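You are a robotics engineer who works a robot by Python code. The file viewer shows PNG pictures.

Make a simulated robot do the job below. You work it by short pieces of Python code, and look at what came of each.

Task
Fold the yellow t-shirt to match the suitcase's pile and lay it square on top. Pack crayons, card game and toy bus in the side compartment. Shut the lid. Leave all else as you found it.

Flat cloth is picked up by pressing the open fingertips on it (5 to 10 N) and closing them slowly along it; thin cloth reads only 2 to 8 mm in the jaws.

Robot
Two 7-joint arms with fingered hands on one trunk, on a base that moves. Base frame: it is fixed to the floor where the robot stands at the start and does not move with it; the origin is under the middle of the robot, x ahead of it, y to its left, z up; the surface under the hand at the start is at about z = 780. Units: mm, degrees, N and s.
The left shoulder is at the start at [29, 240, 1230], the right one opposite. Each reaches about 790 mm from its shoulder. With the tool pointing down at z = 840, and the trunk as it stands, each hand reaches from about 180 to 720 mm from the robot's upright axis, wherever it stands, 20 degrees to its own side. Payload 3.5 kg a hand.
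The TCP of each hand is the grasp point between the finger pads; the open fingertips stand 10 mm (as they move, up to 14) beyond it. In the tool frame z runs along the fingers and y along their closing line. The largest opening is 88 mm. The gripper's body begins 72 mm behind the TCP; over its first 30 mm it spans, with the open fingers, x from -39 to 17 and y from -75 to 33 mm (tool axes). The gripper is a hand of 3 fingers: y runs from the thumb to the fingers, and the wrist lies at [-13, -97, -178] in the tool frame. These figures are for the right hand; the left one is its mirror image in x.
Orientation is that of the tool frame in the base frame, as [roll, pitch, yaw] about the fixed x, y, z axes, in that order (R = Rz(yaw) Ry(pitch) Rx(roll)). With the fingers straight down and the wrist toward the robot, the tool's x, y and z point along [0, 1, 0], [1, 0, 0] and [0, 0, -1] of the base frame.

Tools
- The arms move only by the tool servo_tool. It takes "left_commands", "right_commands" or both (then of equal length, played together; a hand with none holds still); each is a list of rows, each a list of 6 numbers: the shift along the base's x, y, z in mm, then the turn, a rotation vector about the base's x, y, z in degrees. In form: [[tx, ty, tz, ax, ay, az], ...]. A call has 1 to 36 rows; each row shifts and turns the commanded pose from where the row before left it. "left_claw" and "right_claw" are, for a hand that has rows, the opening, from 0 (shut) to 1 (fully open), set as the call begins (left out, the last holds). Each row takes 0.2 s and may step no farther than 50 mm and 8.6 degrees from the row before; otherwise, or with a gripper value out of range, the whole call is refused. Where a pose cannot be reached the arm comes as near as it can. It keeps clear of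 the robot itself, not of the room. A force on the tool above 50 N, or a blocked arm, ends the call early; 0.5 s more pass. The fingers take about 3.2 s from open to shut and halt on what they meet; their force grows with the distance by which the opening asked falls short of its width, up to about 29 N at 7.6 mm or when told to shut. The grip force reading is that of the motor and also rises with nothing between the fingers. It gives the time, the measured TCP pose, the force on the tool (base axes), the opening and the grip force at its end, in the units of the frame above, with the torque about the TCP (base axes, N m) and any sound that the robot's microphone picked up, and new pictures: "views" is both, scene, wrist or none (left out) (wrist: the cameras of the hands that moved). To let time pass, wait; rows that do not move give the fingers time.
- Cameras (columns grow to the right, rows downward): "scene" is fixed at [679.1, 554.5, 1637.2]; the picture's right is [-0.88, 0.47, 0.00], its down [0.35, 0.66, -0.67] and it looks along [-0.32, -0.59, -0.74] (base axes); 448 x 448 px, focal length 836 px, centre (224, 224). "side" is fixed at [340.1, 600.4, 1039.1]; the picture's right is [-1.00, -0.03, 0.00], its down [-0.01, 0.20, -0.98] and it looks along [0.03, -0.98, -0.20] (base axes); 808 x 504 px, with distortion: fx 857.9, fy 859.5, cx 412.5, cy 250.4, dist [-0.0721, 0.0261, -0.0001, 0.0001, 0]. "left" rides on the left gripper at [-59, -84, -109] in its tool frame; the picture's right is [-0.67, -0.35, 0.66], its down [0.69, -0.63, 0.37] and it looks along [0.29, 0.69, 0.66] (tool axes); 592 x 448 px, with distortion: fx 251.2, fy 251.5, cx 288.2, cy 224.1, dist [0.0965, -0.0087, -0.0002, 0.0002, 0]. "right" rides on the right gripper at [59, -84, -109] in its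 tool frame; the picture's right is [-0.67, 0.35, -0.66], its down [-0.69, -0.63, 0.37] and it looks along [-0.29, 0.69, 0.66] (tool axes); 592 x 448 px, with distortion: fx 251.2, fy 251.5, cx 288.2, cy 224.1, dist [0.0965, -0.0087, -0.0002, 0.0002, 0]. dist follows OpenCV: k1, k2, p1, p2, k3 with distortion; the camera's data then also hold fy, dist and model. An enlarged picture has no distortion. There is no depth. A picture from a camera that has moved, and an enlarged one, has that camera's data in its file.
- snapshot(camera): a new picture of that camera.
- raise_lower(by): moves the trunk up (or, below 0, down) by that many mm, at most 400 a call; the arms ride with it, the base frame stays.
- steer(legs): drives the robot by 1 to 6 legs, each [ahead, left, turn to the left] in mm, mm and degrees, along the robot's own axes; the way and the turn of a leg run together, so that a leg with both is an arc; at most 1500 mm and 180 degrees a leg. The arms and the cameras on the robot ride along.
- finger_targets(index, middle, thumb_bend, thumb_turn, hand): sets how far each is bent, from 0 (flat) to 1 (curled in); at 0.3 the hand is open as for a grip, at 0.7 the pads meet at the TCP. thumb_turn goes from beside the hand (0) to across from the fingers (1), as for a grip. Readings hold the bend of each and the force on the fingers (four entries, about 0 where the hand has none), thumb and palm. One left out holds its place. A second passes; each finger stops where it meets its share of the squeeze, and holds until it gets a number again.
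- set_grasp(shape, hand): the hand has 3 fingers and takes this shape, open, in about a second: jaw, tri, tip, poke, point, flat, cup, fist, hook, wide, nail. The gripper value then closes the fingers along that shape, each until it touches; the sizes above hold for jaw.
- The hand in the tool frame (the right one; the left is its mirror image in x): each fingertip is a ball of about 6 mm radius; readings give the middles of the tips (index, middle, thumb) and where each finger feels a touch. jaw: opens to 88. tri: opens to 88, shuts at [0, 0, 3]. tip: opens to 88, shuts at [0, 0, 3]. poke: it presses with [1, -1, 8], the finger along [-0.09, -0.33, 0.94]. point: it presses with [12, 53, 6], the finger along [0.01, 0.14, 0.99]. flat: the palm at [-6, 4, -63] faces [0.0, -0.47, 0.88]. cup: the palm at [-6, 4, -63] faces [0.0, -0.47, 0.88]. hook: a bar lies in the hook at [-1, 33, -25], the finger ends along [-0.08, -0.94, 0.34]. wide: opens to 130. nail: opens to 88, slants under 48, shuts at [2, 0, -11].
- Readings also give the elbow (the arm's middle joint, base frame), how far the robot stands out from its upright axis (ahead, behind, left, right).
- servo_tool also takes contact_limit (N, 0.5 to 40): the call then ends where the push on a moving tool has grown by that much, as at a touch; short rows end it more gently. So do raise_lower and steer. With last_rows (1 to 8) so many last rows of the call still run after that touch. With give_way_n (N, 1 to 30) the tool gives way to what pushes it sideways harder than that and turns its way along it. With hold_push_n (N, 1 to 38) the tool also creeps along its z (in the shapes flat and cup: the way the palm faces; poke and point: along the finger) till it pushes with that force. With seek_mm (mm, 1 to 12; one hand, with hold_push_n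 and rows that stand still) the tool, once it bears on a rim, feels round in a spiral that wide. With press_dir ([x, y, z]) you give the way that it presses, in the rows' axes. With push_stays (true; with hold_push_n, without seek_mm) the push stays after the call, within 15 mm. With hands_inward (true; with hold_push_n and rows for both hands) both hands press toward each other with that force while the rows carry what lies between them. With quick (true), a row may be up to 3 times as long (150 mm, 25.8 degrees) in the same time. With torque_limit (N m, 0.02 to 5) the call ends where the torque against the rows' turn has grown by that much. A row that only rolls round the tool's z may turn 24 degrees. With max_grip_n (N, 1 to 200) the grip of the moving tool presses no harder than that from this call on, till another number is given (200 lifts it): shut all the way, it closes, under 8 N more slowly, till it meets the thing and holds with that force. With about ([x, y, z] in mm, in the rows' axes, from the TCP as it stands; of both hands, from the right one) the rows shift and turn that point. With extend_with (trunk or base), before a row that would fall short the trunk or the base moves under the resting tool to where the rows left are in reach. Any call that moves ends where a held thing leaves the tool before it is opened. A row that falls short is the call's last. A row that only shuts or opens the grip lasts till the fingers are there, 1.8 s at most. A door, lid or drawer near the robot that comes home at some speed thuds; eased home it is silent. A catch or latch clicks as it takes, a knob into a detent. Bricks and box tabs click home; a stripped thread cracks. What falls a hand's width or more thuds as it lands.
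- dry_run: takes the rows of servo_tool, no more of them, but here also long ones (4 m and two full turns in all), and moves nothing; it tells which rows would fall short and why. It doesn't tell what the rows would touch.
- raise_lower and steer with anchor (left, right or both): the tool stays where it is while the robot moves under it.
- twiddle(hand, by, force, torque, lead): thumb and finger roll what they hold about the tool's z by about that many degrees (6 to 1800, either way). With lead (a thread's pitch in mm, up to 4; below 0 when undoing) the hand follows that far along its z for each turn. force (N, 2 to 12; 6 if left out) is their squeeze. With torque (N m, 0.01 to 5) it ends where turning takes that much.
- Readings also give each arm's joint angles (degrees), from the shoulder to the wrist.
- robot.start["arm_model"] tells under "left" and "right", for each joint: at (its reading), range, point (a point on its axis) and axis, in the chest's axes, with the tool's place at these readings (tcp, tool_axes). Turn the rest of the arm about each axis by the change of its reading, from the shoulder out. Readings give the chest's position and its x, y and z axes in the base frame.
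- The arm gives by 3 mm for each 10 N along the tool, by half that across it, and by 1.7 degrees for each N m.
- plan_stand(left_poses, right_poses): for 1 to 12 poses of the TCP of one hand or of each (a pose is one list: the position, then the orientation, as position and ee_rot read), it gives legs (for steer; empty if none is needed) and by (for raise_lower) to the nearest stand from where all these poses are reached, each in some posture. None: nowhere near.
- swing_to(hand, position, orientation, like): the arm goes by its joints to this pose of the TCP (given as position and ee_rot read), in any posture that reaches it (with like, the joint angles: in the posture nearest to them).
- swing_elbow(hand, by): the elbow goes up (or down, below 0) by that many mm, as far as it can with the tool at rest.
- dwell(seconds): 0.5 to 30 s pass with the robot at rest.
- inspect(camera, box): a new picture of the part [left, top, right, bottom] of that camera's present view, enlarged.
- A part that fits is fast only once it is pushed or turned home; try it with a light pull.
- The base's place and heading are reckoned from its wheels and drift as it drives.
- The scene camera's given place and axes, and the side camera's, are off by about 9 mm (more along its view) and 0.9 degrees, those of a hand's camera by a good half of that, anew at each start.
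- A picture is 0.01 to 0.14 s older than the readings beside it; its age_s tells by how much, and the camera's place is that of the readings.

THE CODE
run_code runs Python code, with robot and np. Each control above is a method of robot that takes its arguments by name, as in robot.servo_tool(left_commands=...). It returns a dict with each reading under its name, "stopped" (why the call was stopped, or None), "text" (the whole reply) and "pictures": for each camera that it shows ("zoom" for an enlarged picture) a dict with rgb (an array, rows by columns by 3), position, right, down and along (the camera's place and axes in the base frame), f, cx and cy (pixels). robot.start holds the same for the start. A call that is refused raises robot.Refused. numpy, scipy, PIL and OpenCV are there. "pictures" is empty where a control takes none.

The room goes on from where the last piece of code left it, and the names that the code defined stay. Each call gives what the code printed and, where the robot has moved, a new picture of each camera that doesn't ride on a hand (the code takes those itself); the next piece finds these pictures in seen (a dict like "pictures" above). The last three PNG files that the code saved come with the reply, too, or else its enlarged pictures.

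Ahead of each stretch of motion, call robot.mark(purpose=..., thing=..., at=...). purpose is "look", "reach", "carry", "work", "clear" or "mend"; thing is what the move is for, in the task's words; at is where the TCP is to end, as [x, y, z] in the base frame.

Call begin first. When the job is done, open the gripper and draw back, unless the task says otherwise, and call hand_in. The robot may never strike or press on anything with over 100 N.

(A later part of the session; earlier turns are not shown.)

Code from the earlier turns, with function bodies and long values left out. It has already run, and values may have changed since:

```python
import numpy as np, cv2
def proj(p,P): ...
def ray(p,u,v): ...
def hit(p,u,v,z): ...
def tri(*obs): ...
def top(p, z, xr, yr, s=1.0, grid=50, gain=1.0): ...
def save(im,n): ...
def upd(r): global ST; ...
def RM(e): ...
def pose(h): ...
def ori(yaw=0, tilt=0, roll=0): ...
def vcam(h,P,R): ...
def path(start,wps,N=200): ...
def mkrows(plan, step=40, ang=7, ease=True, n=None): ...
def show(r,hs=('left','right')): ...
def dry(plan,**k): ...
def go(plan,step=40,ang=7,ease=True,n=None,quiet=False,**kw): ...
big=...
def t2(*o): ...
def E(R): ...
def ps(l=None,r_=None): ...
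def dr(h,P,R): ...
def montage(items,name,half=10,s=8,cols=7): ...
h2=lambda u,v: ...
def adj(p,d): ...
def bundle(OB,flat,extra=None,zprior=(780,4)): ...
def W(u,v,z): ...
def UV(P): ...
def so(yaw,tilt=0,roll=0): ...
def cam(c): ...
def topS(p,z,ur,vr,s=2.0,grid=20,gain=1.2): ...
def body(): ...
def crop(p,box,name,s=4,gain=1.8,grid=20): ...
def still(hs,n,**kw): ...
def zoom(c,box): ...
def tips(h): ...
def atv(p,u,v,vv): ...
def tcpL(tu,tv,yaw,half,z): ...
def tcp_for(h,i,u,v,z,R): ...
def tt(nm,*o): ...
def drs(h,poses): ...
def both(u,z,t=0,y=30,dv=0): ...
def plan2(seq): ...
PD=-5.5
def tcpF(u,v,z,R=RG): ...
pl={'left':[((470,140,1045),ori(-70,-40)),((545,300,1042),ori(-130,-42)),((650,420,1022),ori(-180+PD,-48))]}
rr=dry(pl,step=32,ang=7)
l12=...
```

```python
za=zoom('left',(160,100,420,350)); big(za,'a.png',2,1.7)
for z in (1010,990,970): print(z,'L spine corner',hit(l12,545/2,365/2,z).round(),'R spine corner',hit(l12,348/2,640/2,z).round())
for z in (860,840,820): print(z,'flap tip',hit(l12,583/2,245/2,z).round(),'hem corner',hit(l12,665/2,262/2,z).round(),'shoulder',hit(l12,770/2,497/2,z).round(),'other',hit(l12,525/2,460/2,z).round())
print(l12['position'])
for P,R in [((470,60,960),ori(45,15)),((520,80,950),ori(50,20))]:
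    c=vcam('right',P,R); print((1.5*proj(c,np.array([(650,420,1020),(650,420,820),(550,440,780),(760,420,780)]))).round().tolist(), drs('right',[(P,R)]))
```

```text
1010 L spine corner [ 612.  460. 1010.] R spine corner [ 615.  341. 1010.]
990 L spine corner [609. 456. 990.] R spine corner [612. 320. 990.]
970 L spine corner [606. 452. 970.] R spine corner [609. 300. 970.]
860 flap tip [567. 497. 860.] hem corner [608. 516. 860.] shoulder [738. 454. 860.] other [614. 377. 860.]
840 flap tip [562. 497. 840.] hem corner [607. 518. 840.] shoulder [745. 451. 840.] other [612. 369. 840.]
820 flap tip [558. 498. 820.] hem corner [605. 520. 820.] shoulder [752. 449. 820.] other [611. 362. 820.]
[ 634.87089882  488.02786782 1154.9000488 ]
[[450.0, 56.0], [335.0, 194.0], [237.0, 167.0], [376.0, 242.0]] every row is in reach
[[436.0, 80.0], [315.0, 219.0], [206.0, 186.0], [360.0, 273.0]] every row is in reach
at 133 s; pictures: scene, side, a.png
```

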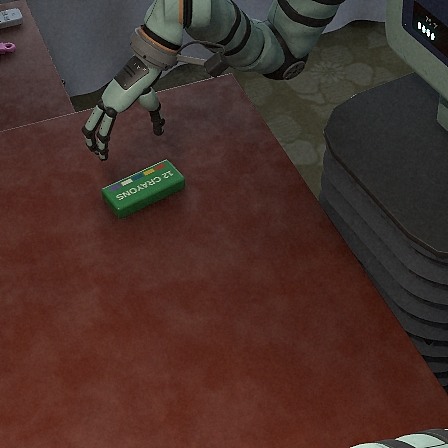

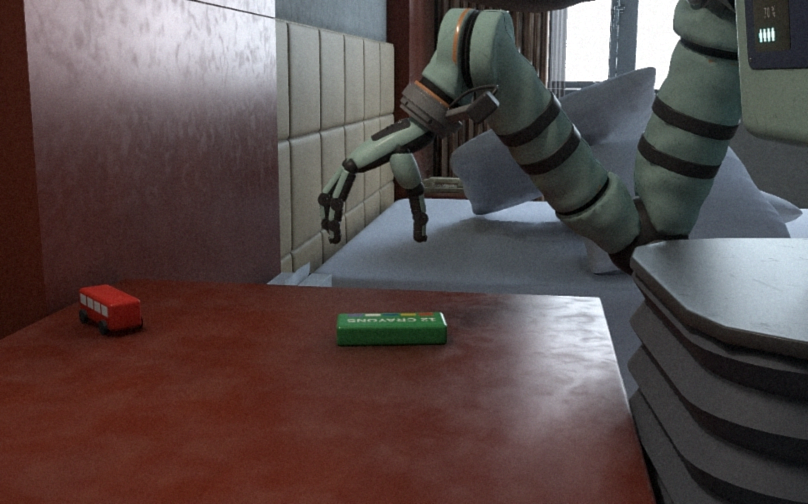

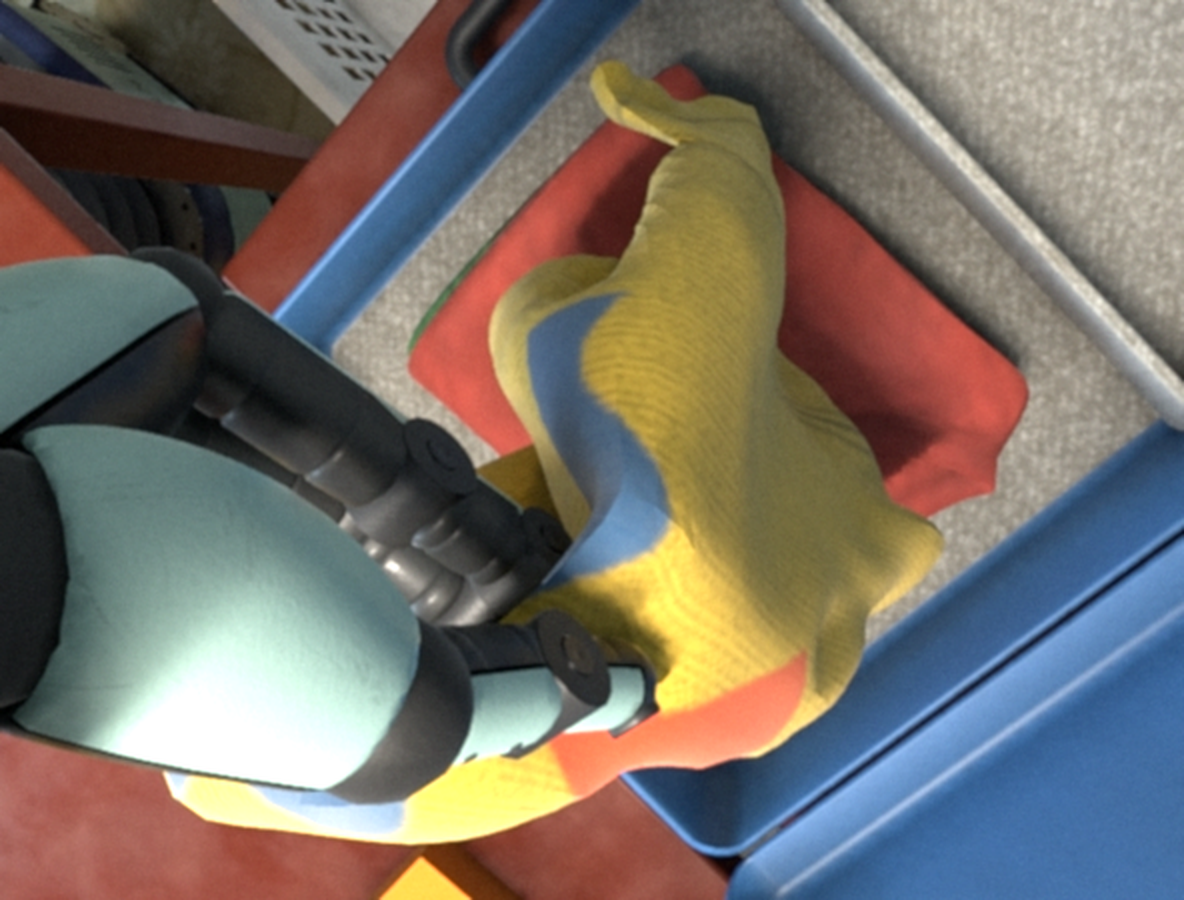

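```python
P,R=(460,235,925),ori(38,22)
c=vcam('right',P,R); print(c['position'].round(),(1.5*proj(c,np.array([(650,420,1020),(650,420,820),(560,497,840),(550,440,780),(760,420,780)]))).round().tolist())
pl={'right':[((450,-20,930),ori(22,8)),(P,R)]}
rr=dry(pl)
if 'every row' in rr['text']:
    robot.mark(purpose='look',thing="hanging yellow t-shirt",at=list(P))
    r=go(pl); body()
    r13=cam('right'); big(r13,'a.png',2,1.4)
```

```text
[330. 208. 995.] [[510.0, 149.0], [359.0, 291.0], [272.0, 192.0], [246.0, 281.0], [391.0, 323.0]]
every row is in reach
right fingertips at the last pose, as now bent (base frame): [[488.0, 262.0, 937.0], [496.0, 251.0, 938.0], [430.0, 210.0, 908.0]]
t 136.6 stopped: None
  right [459.3, 234.9, 925.2] [158.4, -0.1, 127.9] F [-0.2, 0.4, 0.9] gap 70.5 grip 0.0
   ["right joints allow a turn about the tool's z of: [20.0, -50.0]"]
chest [12.5, 1.8, 1159.7] [[0.992, -0.0, -0.13], [0.0, 1.0, -0.002], [0.13, 0.002, 0.992]] elb [314.0, 402.0, 1105.0] [304.0, -151.0, 996.0] travel [-236.0, 218.0] out [670.0, 230.0, 500.0, 310.0] base [4.1, -0.2, -0.2]
 q [67.0, 48.0, -11.6, 57.7, 97.6, -134.3, -132.7] [64.6, -2.0, -59.6, 86.2, 28.5, -78.7, 74.5]
at 137 s; pictures: scene, side, a.png
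```

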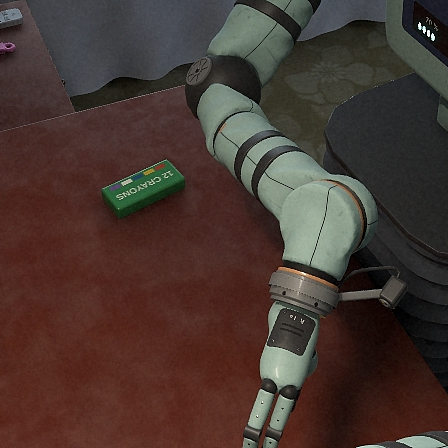

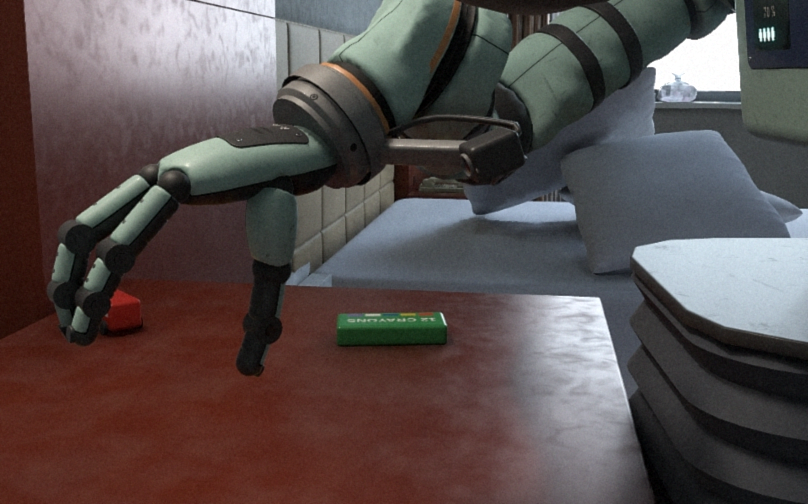

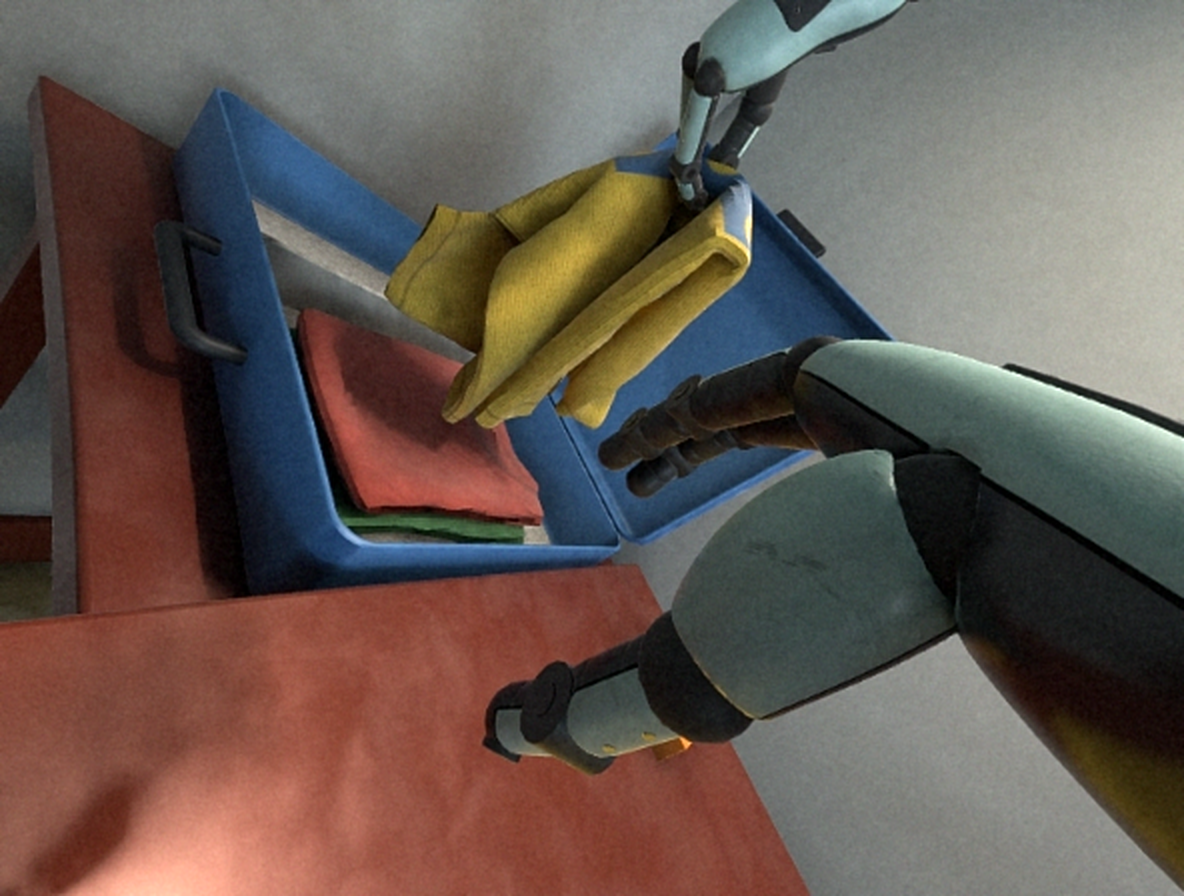

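```python
def upright(p,target,f=900,size=(1000,900),gain=1.6):
    a=np.array(target,float)-p['position']; a/=np.linalg.norm(a)
    rt=np.cross(a,[0,0,1.]); rt/=np.linalg.norm(rt); dn=np.cross(a,rt)
    U,V=np.meshgrid(np.arange(size[0]),np.arange(size[1]))
    D=a+((U-size[0]/2)/f)[...,None]*rt+((V-size[1]/2)/f)[...,None]*dn
    uv=np.nan_to_num(proj(p,p['position']+D*100),nan=-10).astype(np.float32)
    im=cv2.remap(p['rgb'],uv[...,0],uv[...,1],cv2.INTER_CUBIC)
    return dict(rgb=np.clip(im*float(gain),0,255).astype(np.uint8),position=p['position'],right=rt,down=dn,along=a,f=f,cx=size[0]/2,cy=size[1]/2)
zb=zoom('right',(130,50,420,290))
U1=upright(zb,(650,430,900),1100); save(U1['rgb'],'a.png')
tt('cuff tip1',(l12,2,583,245),(r13,2,438,205)); tt('cuff tip2',(l12,2,665,262),(r13,2,386,292))
print(tri((l12,583/2,245/2),(r13,438/2,205/2)),tri((l12,665/2,262/2),(r13,386/2,292/2)),tri((l12,525/2,460/2),(r13,447/2,415/2)))
print('spine L',tri((l12,545/2,365/2),(r13,615/2,160/2)),'spine R',tri((l12,348/2,640/2),(r13,750/2,262/2)))
```

```text
cuff tip1 [258.  515.6] 897.4 [2.7, 2.7]
cuff tip2 [285.7 542.1] 809.2 [5.9, 5.9]
(array([577.5, 493.6, 897.4]), [2.7, 2.7]) (array([608. , 516.8, 809.2]), [5.9, 5.9]) (array([603.1, 372.5, 821.2]), [12.8, 12.8])
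spine L (array([614.4, 452.8, 997.8]), [6.4, 6.4]) spine R (array([ 616.3,  340.1, 1016.5]), [5.3, 5.3])
at 139 s; pictures: a.png
```

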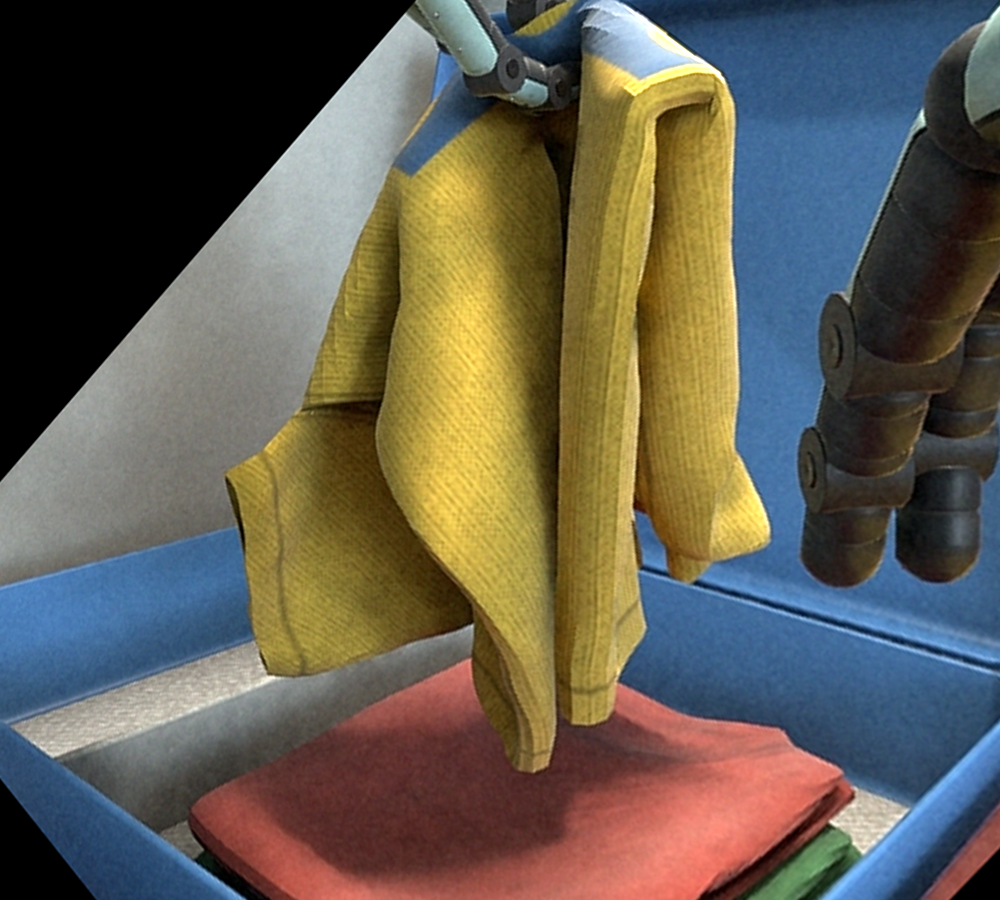

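```python
pl={'left':[((590,340,1040),ori(-186,-40)),((490,170,1040),ori(-186,-25)),((390,30,1030),ori(-186,-8))],
    'right':[((440,40,925),ori(30,12)),((410,-170,915),ori(20,5)),((400,-290,905),ori(15,0))]}
rr=dry(pl,step=36)
if 'every row' in rr['text']:
    robot.mark(purpose='mend',thing="yellow t-shirt, back to the table to refold the loose flap",at=W(185,0,800).round().tolist())
    r=go(pl,step=36); body()
    l13=cam('left'); big(l13,'a.png',1.5)
    zc=zoom('side',(200,40,600,480)); big(zc,'b.png',1.5,1.4)
```

```text
left hand would fall short: row 18, 19, 20 (row 18: joint 5 at its end (1 is at the shoulder); short by 10.0 mm and 1.0 degrees; the last pose is in reach with the trunk moved by -50.0 mm; with extend_with the robot looks for a place from which the rows are in reach)
left fingertips at the last pose, as now bent (base frame): [[386.0, 35.0, 1026.0], [389.0, 21.0, 1027.0], [399.0, 32.0, 1028.0]]
right fingertips at the last pose, as now bent (base frame): [[439.0, -275.0, 901.0], [442.0, -289.0, 902.0], [360.0, -302.0, 903.0]]
at 139 s; pictures: scene, side
```

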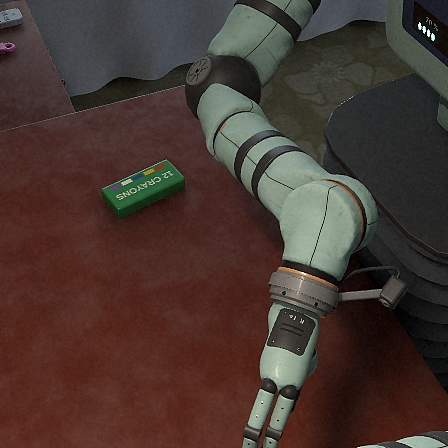

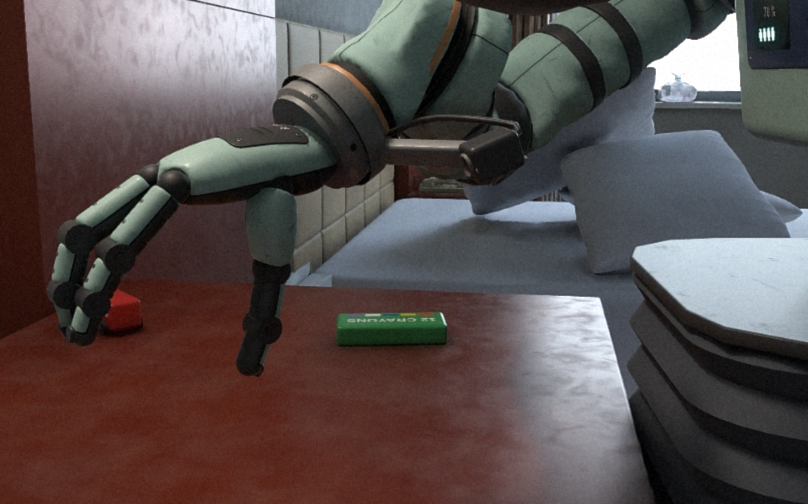

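```python
for t,z in [(-14,1015),(-18,1015),(-22,1015)]:
    pl={'left':[((590,340,1040),ori(-186,-42)),((490,170,1035),ori(-186,-30)),((385,30,z),ori(-186,t))],
        'right':[((440,40,925),ori(30,12)),((410,-170,915),ori(20,5)),((400,-290,905),ori(15,0))]}
    rr=dry(pl,step=36)
    if 'every row' in rr['text']: break
print(t)
if 'every row' in rr['text']:
    robot.mark(purpose='mend',thing="yellow t-shirt, back to the table to refold the loose flap",at=W(185,0,800).round().tolist())
    r=go(pl,step=36); body()
    l13=cam('left'); big(l13,'a.png',1.5)
    zc=zoom('side',(200,40,600,480)); big(zc,'b.png',1.5,1.4)
```

```text
every row is in reach
left fingertips at the last pose, as now bent (base frame): [[382.0, 35.0, 1010.0], [384.0, 21.0, 1012.0], [394.0, 32.0, 1014.0]]
right fingertips at the last pose, as now bent (base frame): [[439.0, -276.0, 901.0], [443.0, -289.0, 902.0], [360.0, -302.0, 903.0]]
-14
t 143.4 stopped: None
  left [383.2, 28.4, 1015.5] [-165.8, 0.0, -96.1] F [2.2, -0.7, -0.2] gap 0.0 grip 28.8
  right [400.7, -290.9, 904.8] [179.8, -0.1, 105.3] F [-0.8, -0.1, -0.9] gap 70.5 grip 0.1
   ["left joints allow a turn about the tool's z of: [160.0, -190.0]", "right joints allow a turn about the tool's z of: [60.0, -290.0]"]
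chest [11.4, -1.1, 1159.8] [[0.992, 0.0, -0.129], [0.0, 1.0, 0.001], [0.129, -0.001, 0.992]] elb [367.0, 291.0, 1183.0] [99.0, -526.0, 1067.0] travel [-236.0, 218.0] out [490.0, 230.0, 340.0, 600.0] base [4.1, -0.2, -0.2]
 q [93.3, 35.2, -66.2, 99.4, 158.5, -124.9, -55.7] [10.4, 73.8, -11.7, 134.8, 71.7, -76.2, 59.2]
at 144 s; pictures: scene, side, a.png, b.png
```

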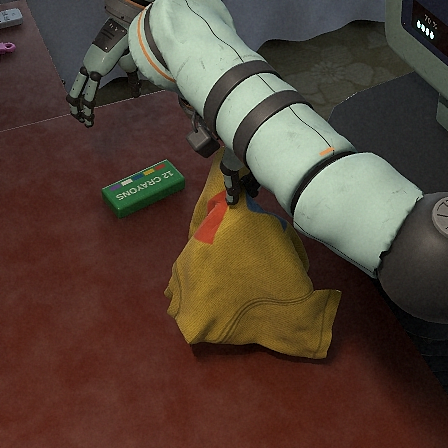

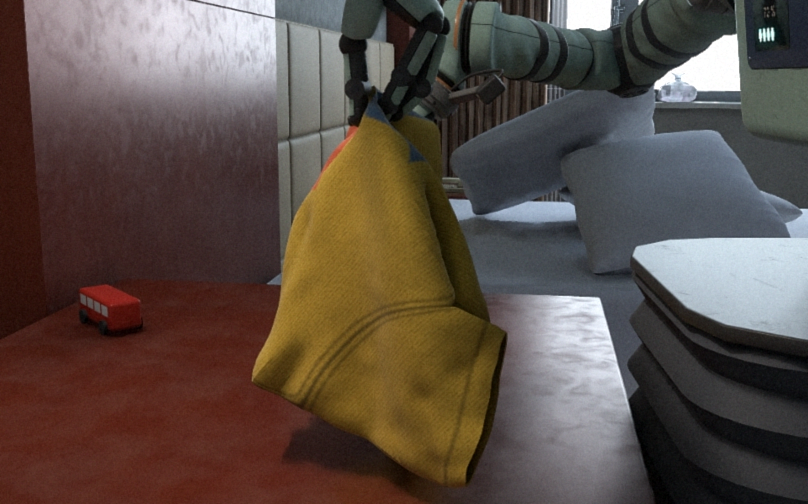

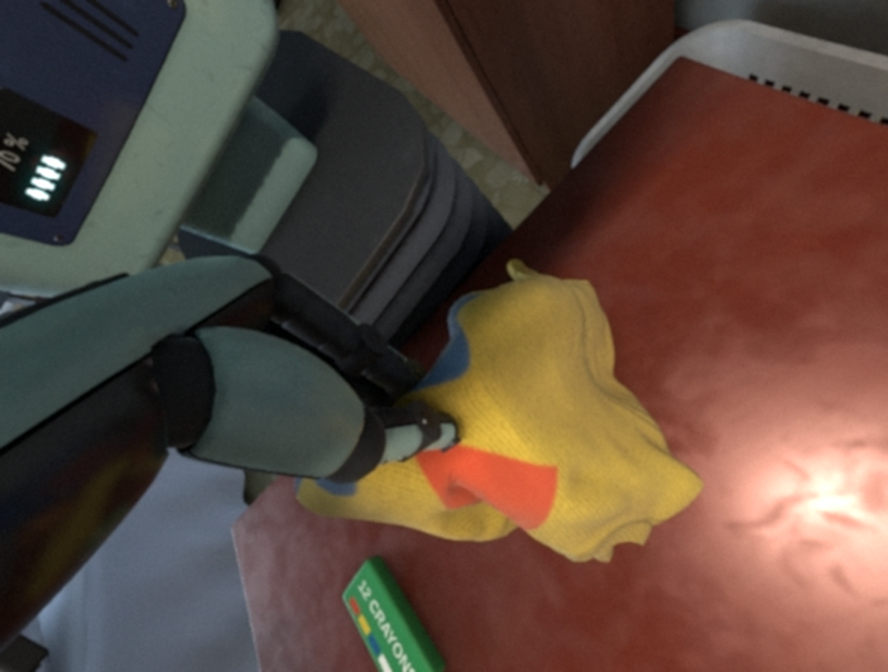

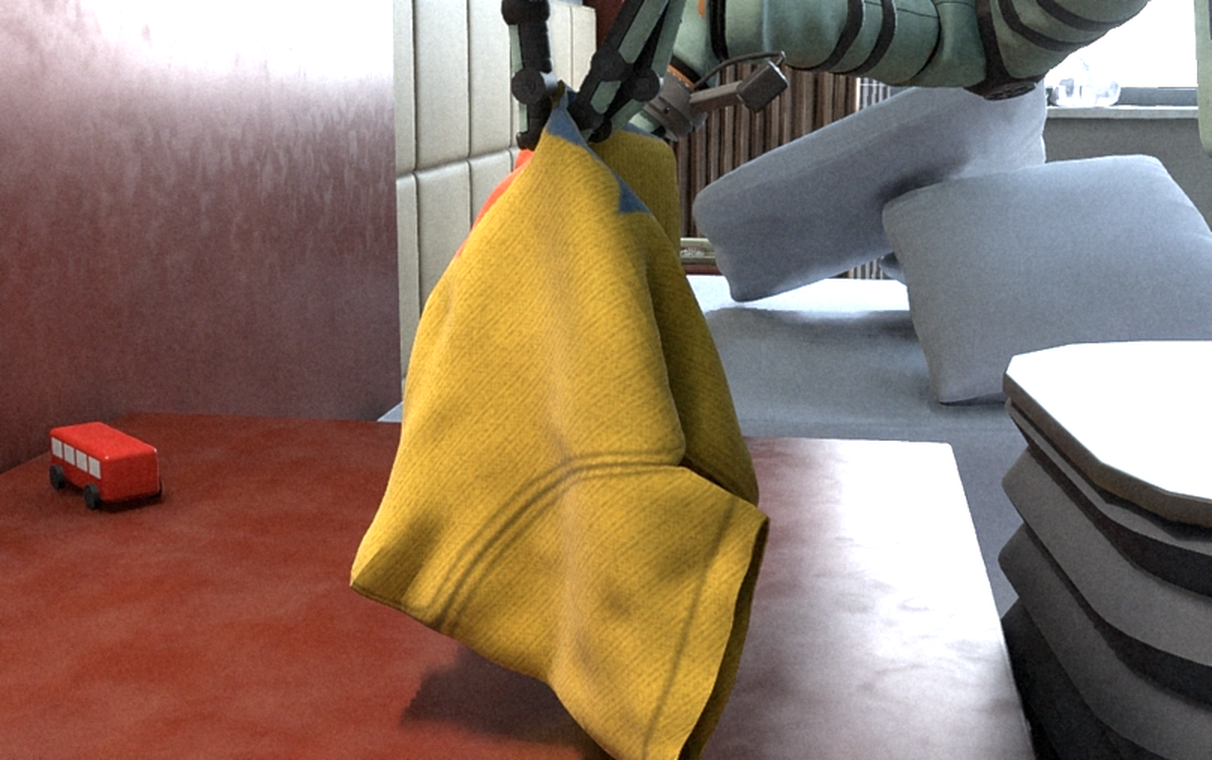

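```python
pl1={'left':[(W(50,-10,1012),so(-180,-14)),(W(55,-12,985),so(-180,-12))]}
pl2={'left':[(W(110,-12,968),so(-180,-10)),(W(170,-12,958),so(-180,-8))]}
full={'left':pl1['left']+pl2['left']+[(W(235,-12,915),so(-180,-8)),(W(275,-12,865),so(-180,-12)),(W(295,-12,825),so(-180,-16))]}
dry(full,step=25)
print(drs('left',[(W(50,-10,1012),so(-180,-18)),(W(55,-12,985),so(-180,-16))]))
```

```text
left hand would fall short: row 16, 17, 18, 19, 20 (row 16: the arm is stretched; short by 4.0 mm and 0.0 degrees; the last pose is in reach with the trunk moved by -150.0 mm; with extend_with the robot looks for a place from which the rows are in reach)
left fingertips at the last pose, as now bent (base frame): [[553.0, -27.0, 820.0], [556.0, -42.0, 822.0], [565.0, -30.0, 824.0]]
every row is in reach
at 147 s; pictures: scene, side
```

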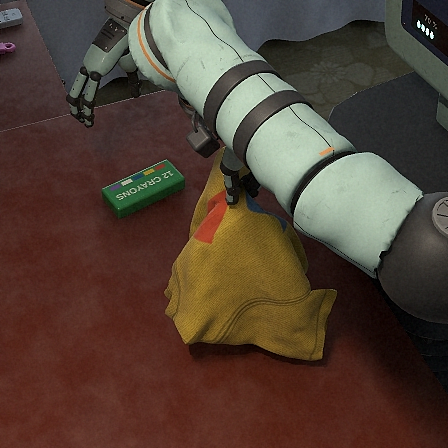

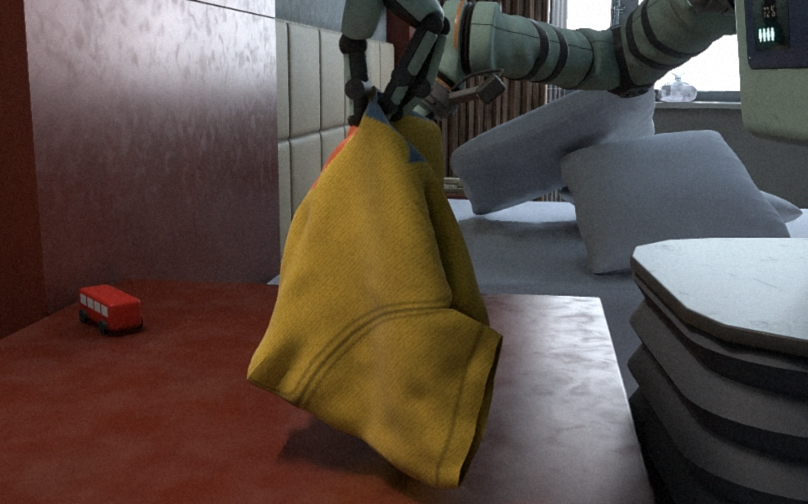

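```python
pl={'left':[(W(70,0,1018),so(-180,-14)),(W(42,-5,1008),so(-180,-14)),(W(62,-5,975),so(-180,-10)),(W(140,-5,958),so(-180,-6))]}
rr=dry(pl,step=22)
if 'every row' in rr['text']:
    r=go(pl,step=22); body()
    big(cam('left'),'a.png',1.5); big(cam('right'),'b.png',1.5)
```

```text
every row is in reach
left fingertips at the last pose, as now bent (base frame): [[399.0, -2.0, 953.0], [402.0, -18.0, 955.0], [411.0, -6.0, 956.0]]
t 152.1 stopped: None
  left [401.7, -10.6, 958.8] [-174.1, -0.1, -96.6] F [0.2, 0.0, 1.6] gap 0.0 grip 29.0
   ["left joints allow a turn about the tool's z of: [20.0, -200.0]"]
chest [11.5, -1.7, 1159.8] [[0.992, 0.0, -0.129], [0.0, 1.0, 0.002], [0.129, -0.002, 0.992]] elb [371.0, 238.0, 1144.0] [99.0, -526.0, 1067.0] travel [-236.0, 218.0] out [540.0, 230.0, 310.0, 600.0] base [4.1, -0.2, -0.2]
 q [89.8, 23.5, -69.7, 81.0, 159.0, -128.0, -62.7] [10.4, 73.8, -11.6, 134.8, 71.7, -76.3, 59.3]
at 153 s; pictures: scene, side, a.png, b.png
```

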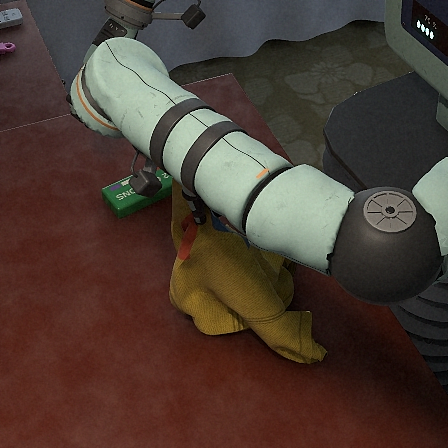

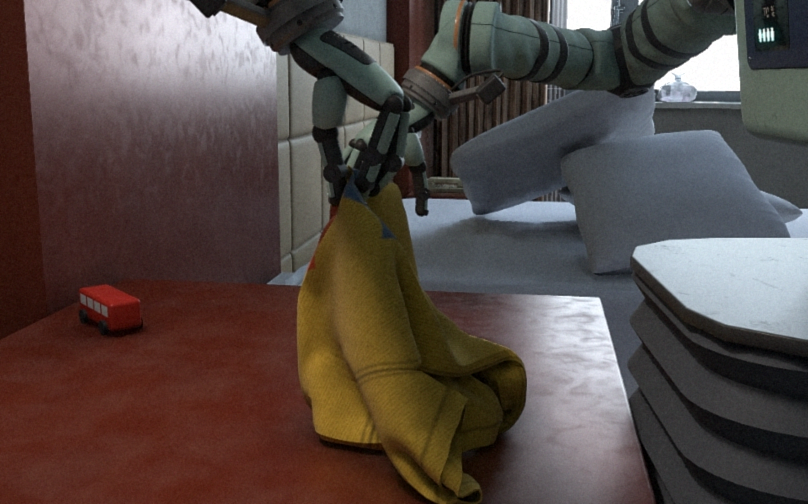

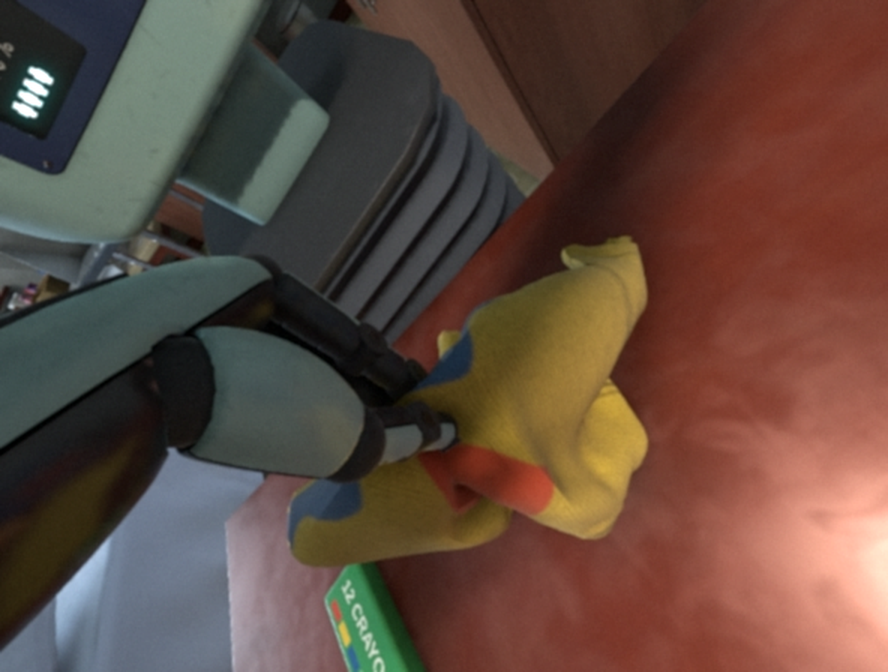

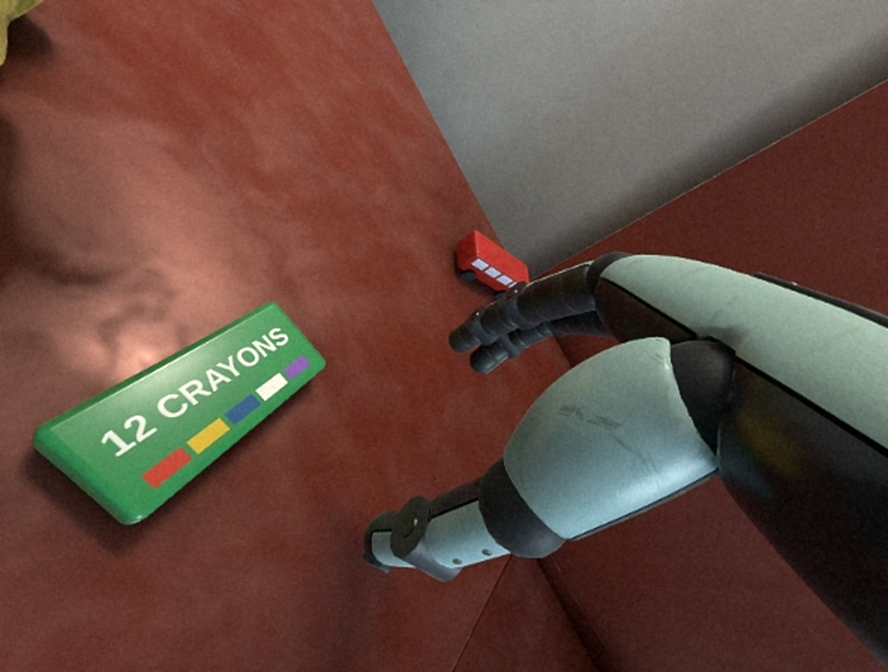

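```python
for tl in [(-12,-20,-28),(-16,-26,-34),(-20,-32,-40)]:
    pl={'left':[(W(215,0,945),so(-180,tl[0])),(W(285,5,895),so(-180,tl[1])),(W(325,8,840),so(-180,tl[2]))]}
    rr=dry(pl,step=22)
    if 'every row' in rr['text']: break
if 'every row' in rr['text']:
    r=go(pl,step=22); body()
    big(cam('left'),'a.png',1.5); sc=cam('scene'); save(topS(sc,795,(-40,480),(-200,280),1.6,50),'c.png')
```

```text
left hand would fall short: row 13 (row 13: the arm is stretched; short by 11.0 mm and 1.0 degrees; the last pose is in reach with the trunk moved by -100.0 mm; with extend_with the robot looks for a place from which the rows are in reach)
left fingertips at the last pose, as now bent (base frame): [[586.0, -11.0, 833.0], [589.0, -26.0, 836.0], [597.0, -14.0, 840.0]]
every row is in reach
left fingertips at the last pose, as now bent (base frame): [[587.0, -11.0, 833.0], [589.0, -26.0, 836.0], [597.0, -14.0, 841.0]]
t 158.9 stopped: None
  left [588.7, -16.8, 838.9] [-145.9, 0.1, -96.3] F [3.1, -0.3, 2.2] gap 0.0 grip 29.0
   ["left joints allow a turn about the tool's z of: [160.0, -160.0]"]
chest [11.7, -1.9, 1159.8] [[0.992, 0.0, -0.13], [0.0, 1.0, 0.002], [0.13, -0.002, 0.992]] elb [349.0, 160.0, 1082.0] [99.0, -526.0, 1067.0] travel [-236.0, 218.0] out [620.0, 230.0, 310.0, 600.0] base [4.1, -0.2, -0.2]
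 q [81.9, 5.3, -61.0, 38.0, 102.0, -104.6, -107.4] [10.4, 73.8, -11.7, 134.9, 71.7, -76.3, 59.3]
at 159 s; pictures: scene, side, a.png, c.png
```

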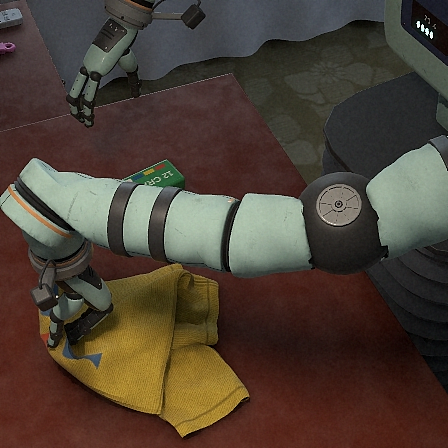

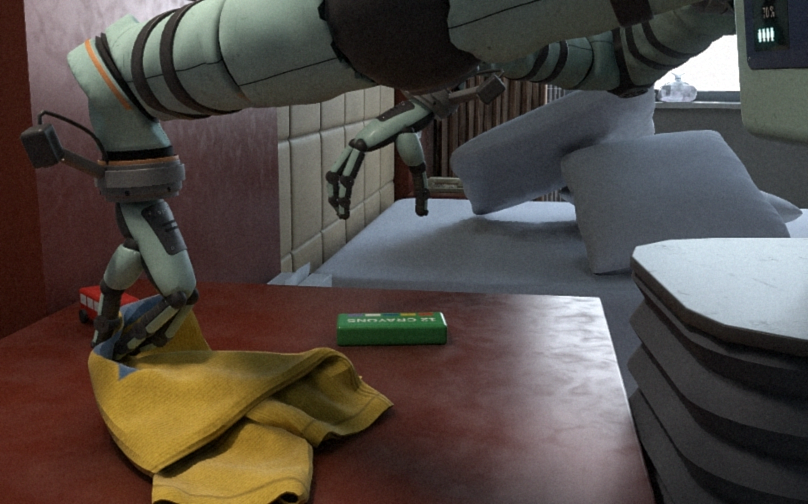

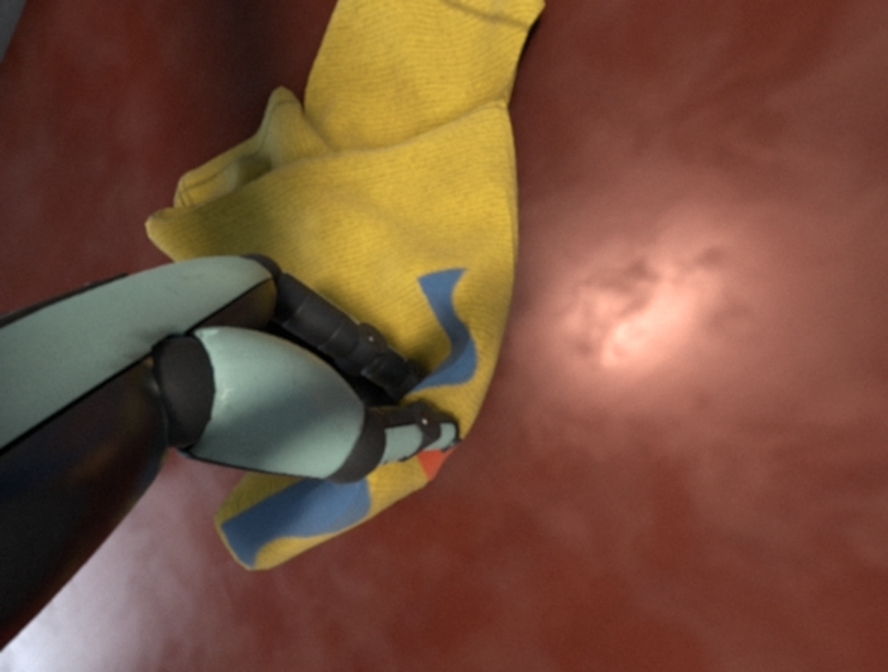

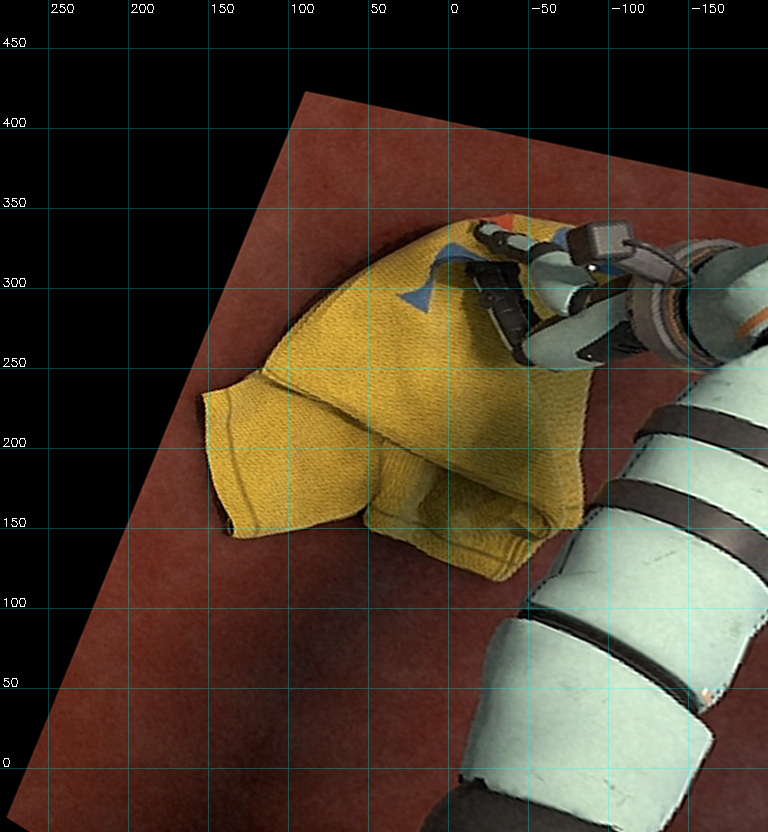

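```python
robot.mark(purpose='clear',thing="yellow t-shirt",at=W(200,170,930).round().tolist())
r=still(['left'],5,left_claw=0.4)
pl={'left':[(W(312,10,890),so(-175,-34)),(W(270,100,935),so(-130,-15)),(W(190,210,930),so(-75,0))]}
rr=dry(pl,step=35)
if 'every row' in rr['text']:
    r=go(pl,step=35); body()
    l14=cam('left'); big(l14,'a.png',1.5)
    za=zoom('scene',(20,230,280,448)); big(za,'b.png',2,1.4)
    sc10=cam('scene'); save(topS(sc10,795,(60,420),(-160,220),2.2,50),'c.png')
```

```text
t 161.0 stopped: None
  left [588.6, -16.9, 838.9] [-145.9, 0.1, -96.3] F [3.3, -0.3, 2.2] gap 34.6 grip 0.1
   ["left joints allow a turn about the tool's z of: [160.0, -160.0]"]
every row is in reach
left fingertips at the last pose, as now bent (base frame): [[474.0, 174.0, 927.0], [488.0, 175.0, 927.0], [472.0, 222.0, 927.0]]
t 166.2 stopped: None
  left [475.3, 197.3, 929.6] [-179.6, -0.1, 8.7] F [1.8, -0.1, 1.3] gap 34.6 grip 0.0
   ["left joints allow a turn about the tool's z of: [70.0, -120.0]"]
chest [11.1, -0.3, 1159.7] [[0.992, 0.0, -0.129], [0.0, 1.0, 0.0], [0.129, -0.0, 0.992]] elb [245.0, 471.0, 1094.0] [99.0, -526.0, 1067.0] travel [-236.0, 218.0] out [530.0, 230.0, 540.0, 600.0] base [4.1, -0.2, -0.2]
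 q [53.7, 64.9, -43.1, 102.5, 122.7, -77.8, -19.7] [10.4, 73.8, -11.6, 134.7, 71.8, -76.2, 59.1]
at 166 s; pictures: scene, side, a.png, b.png, c.png
```

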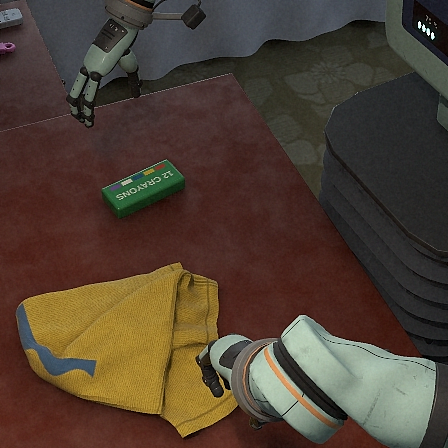

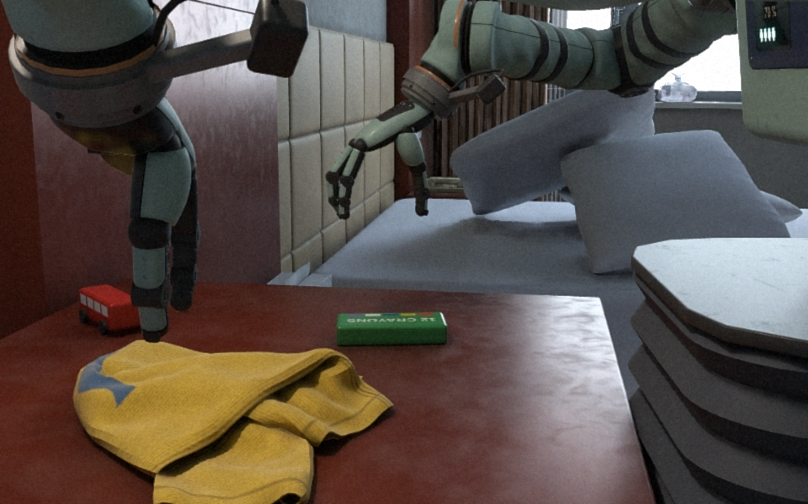

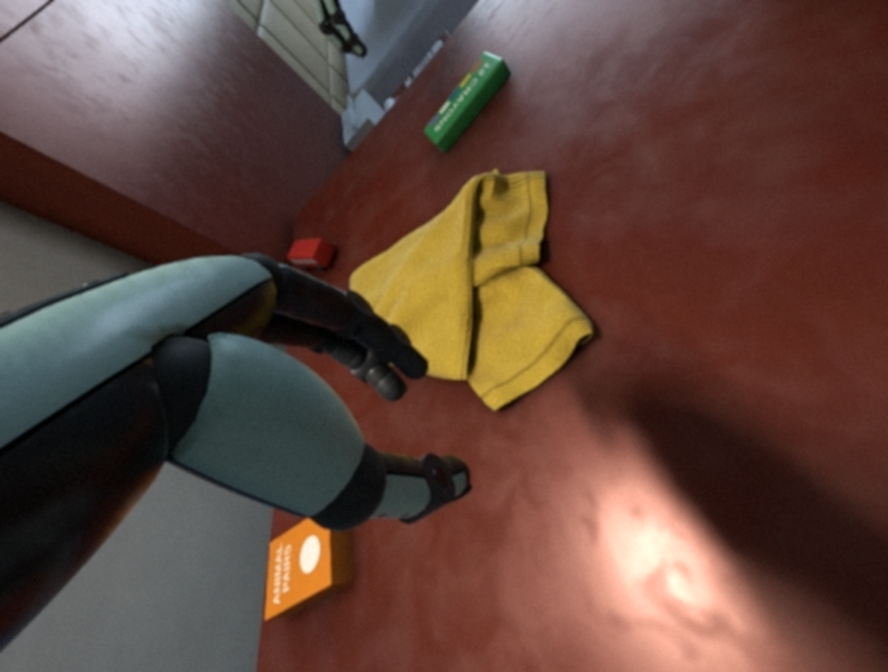

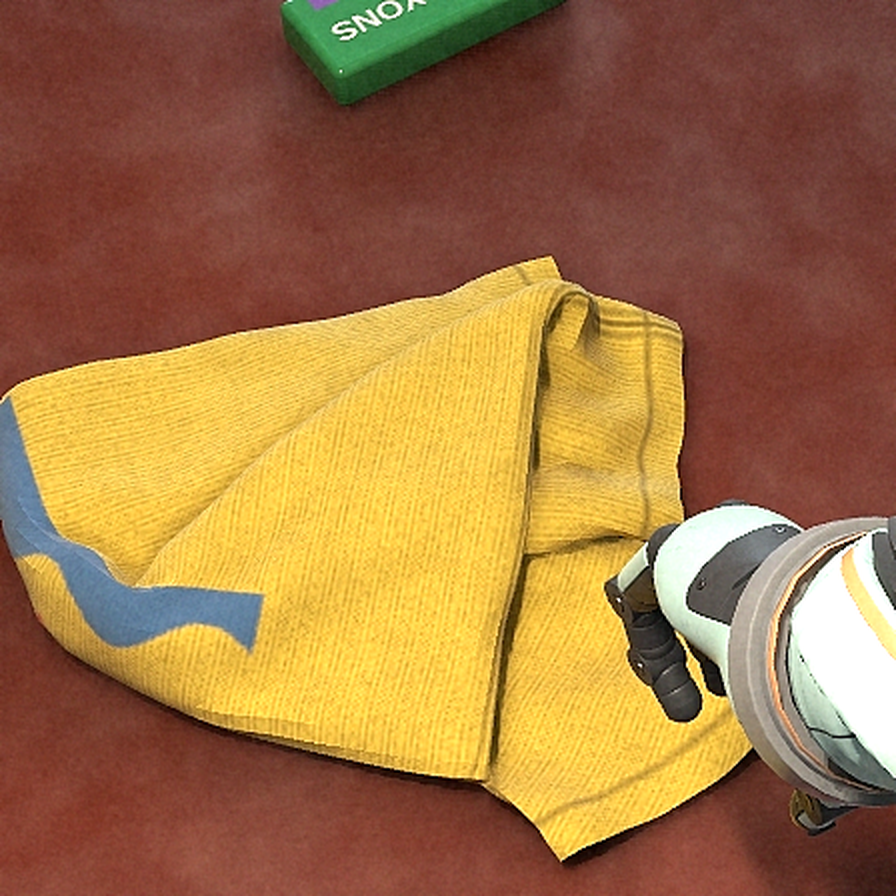

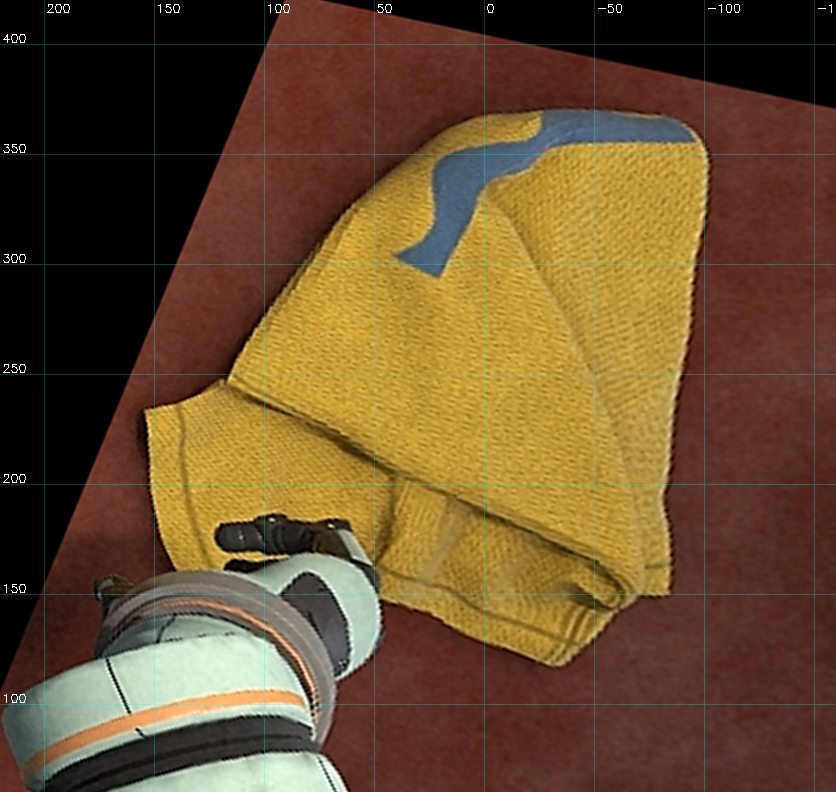

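```python
zc=zoom('side',(230,330,420,460)); big(zc,'a.png',1.3,1.4)
zb=zoom('left',(300,95,410,205)); big(zb,'b.png',1.6,1.6)
sd10=cam('side')
tt('C1',(za,2,686,328),(sd10,1,392,404),(l14,1.5,546,171))
tt('C2',(za,2,552,257),(l14,1.5,497,169))
tt('hemfold',(sc10,1,219,345),(sd10,1,316,445),(l14,1.5,541,262))
```

```text
C1 [113.7 -32.6] 791.4 [0.8, 1.9, 2.5]
C2 [147.9 -86. ] 789.9 [0.3, 0.3]
hemfold [150.9  57.6] 794.3 [1.0, 3.0, 2.5]
at 166 s; pictures: a.png, b.png
```

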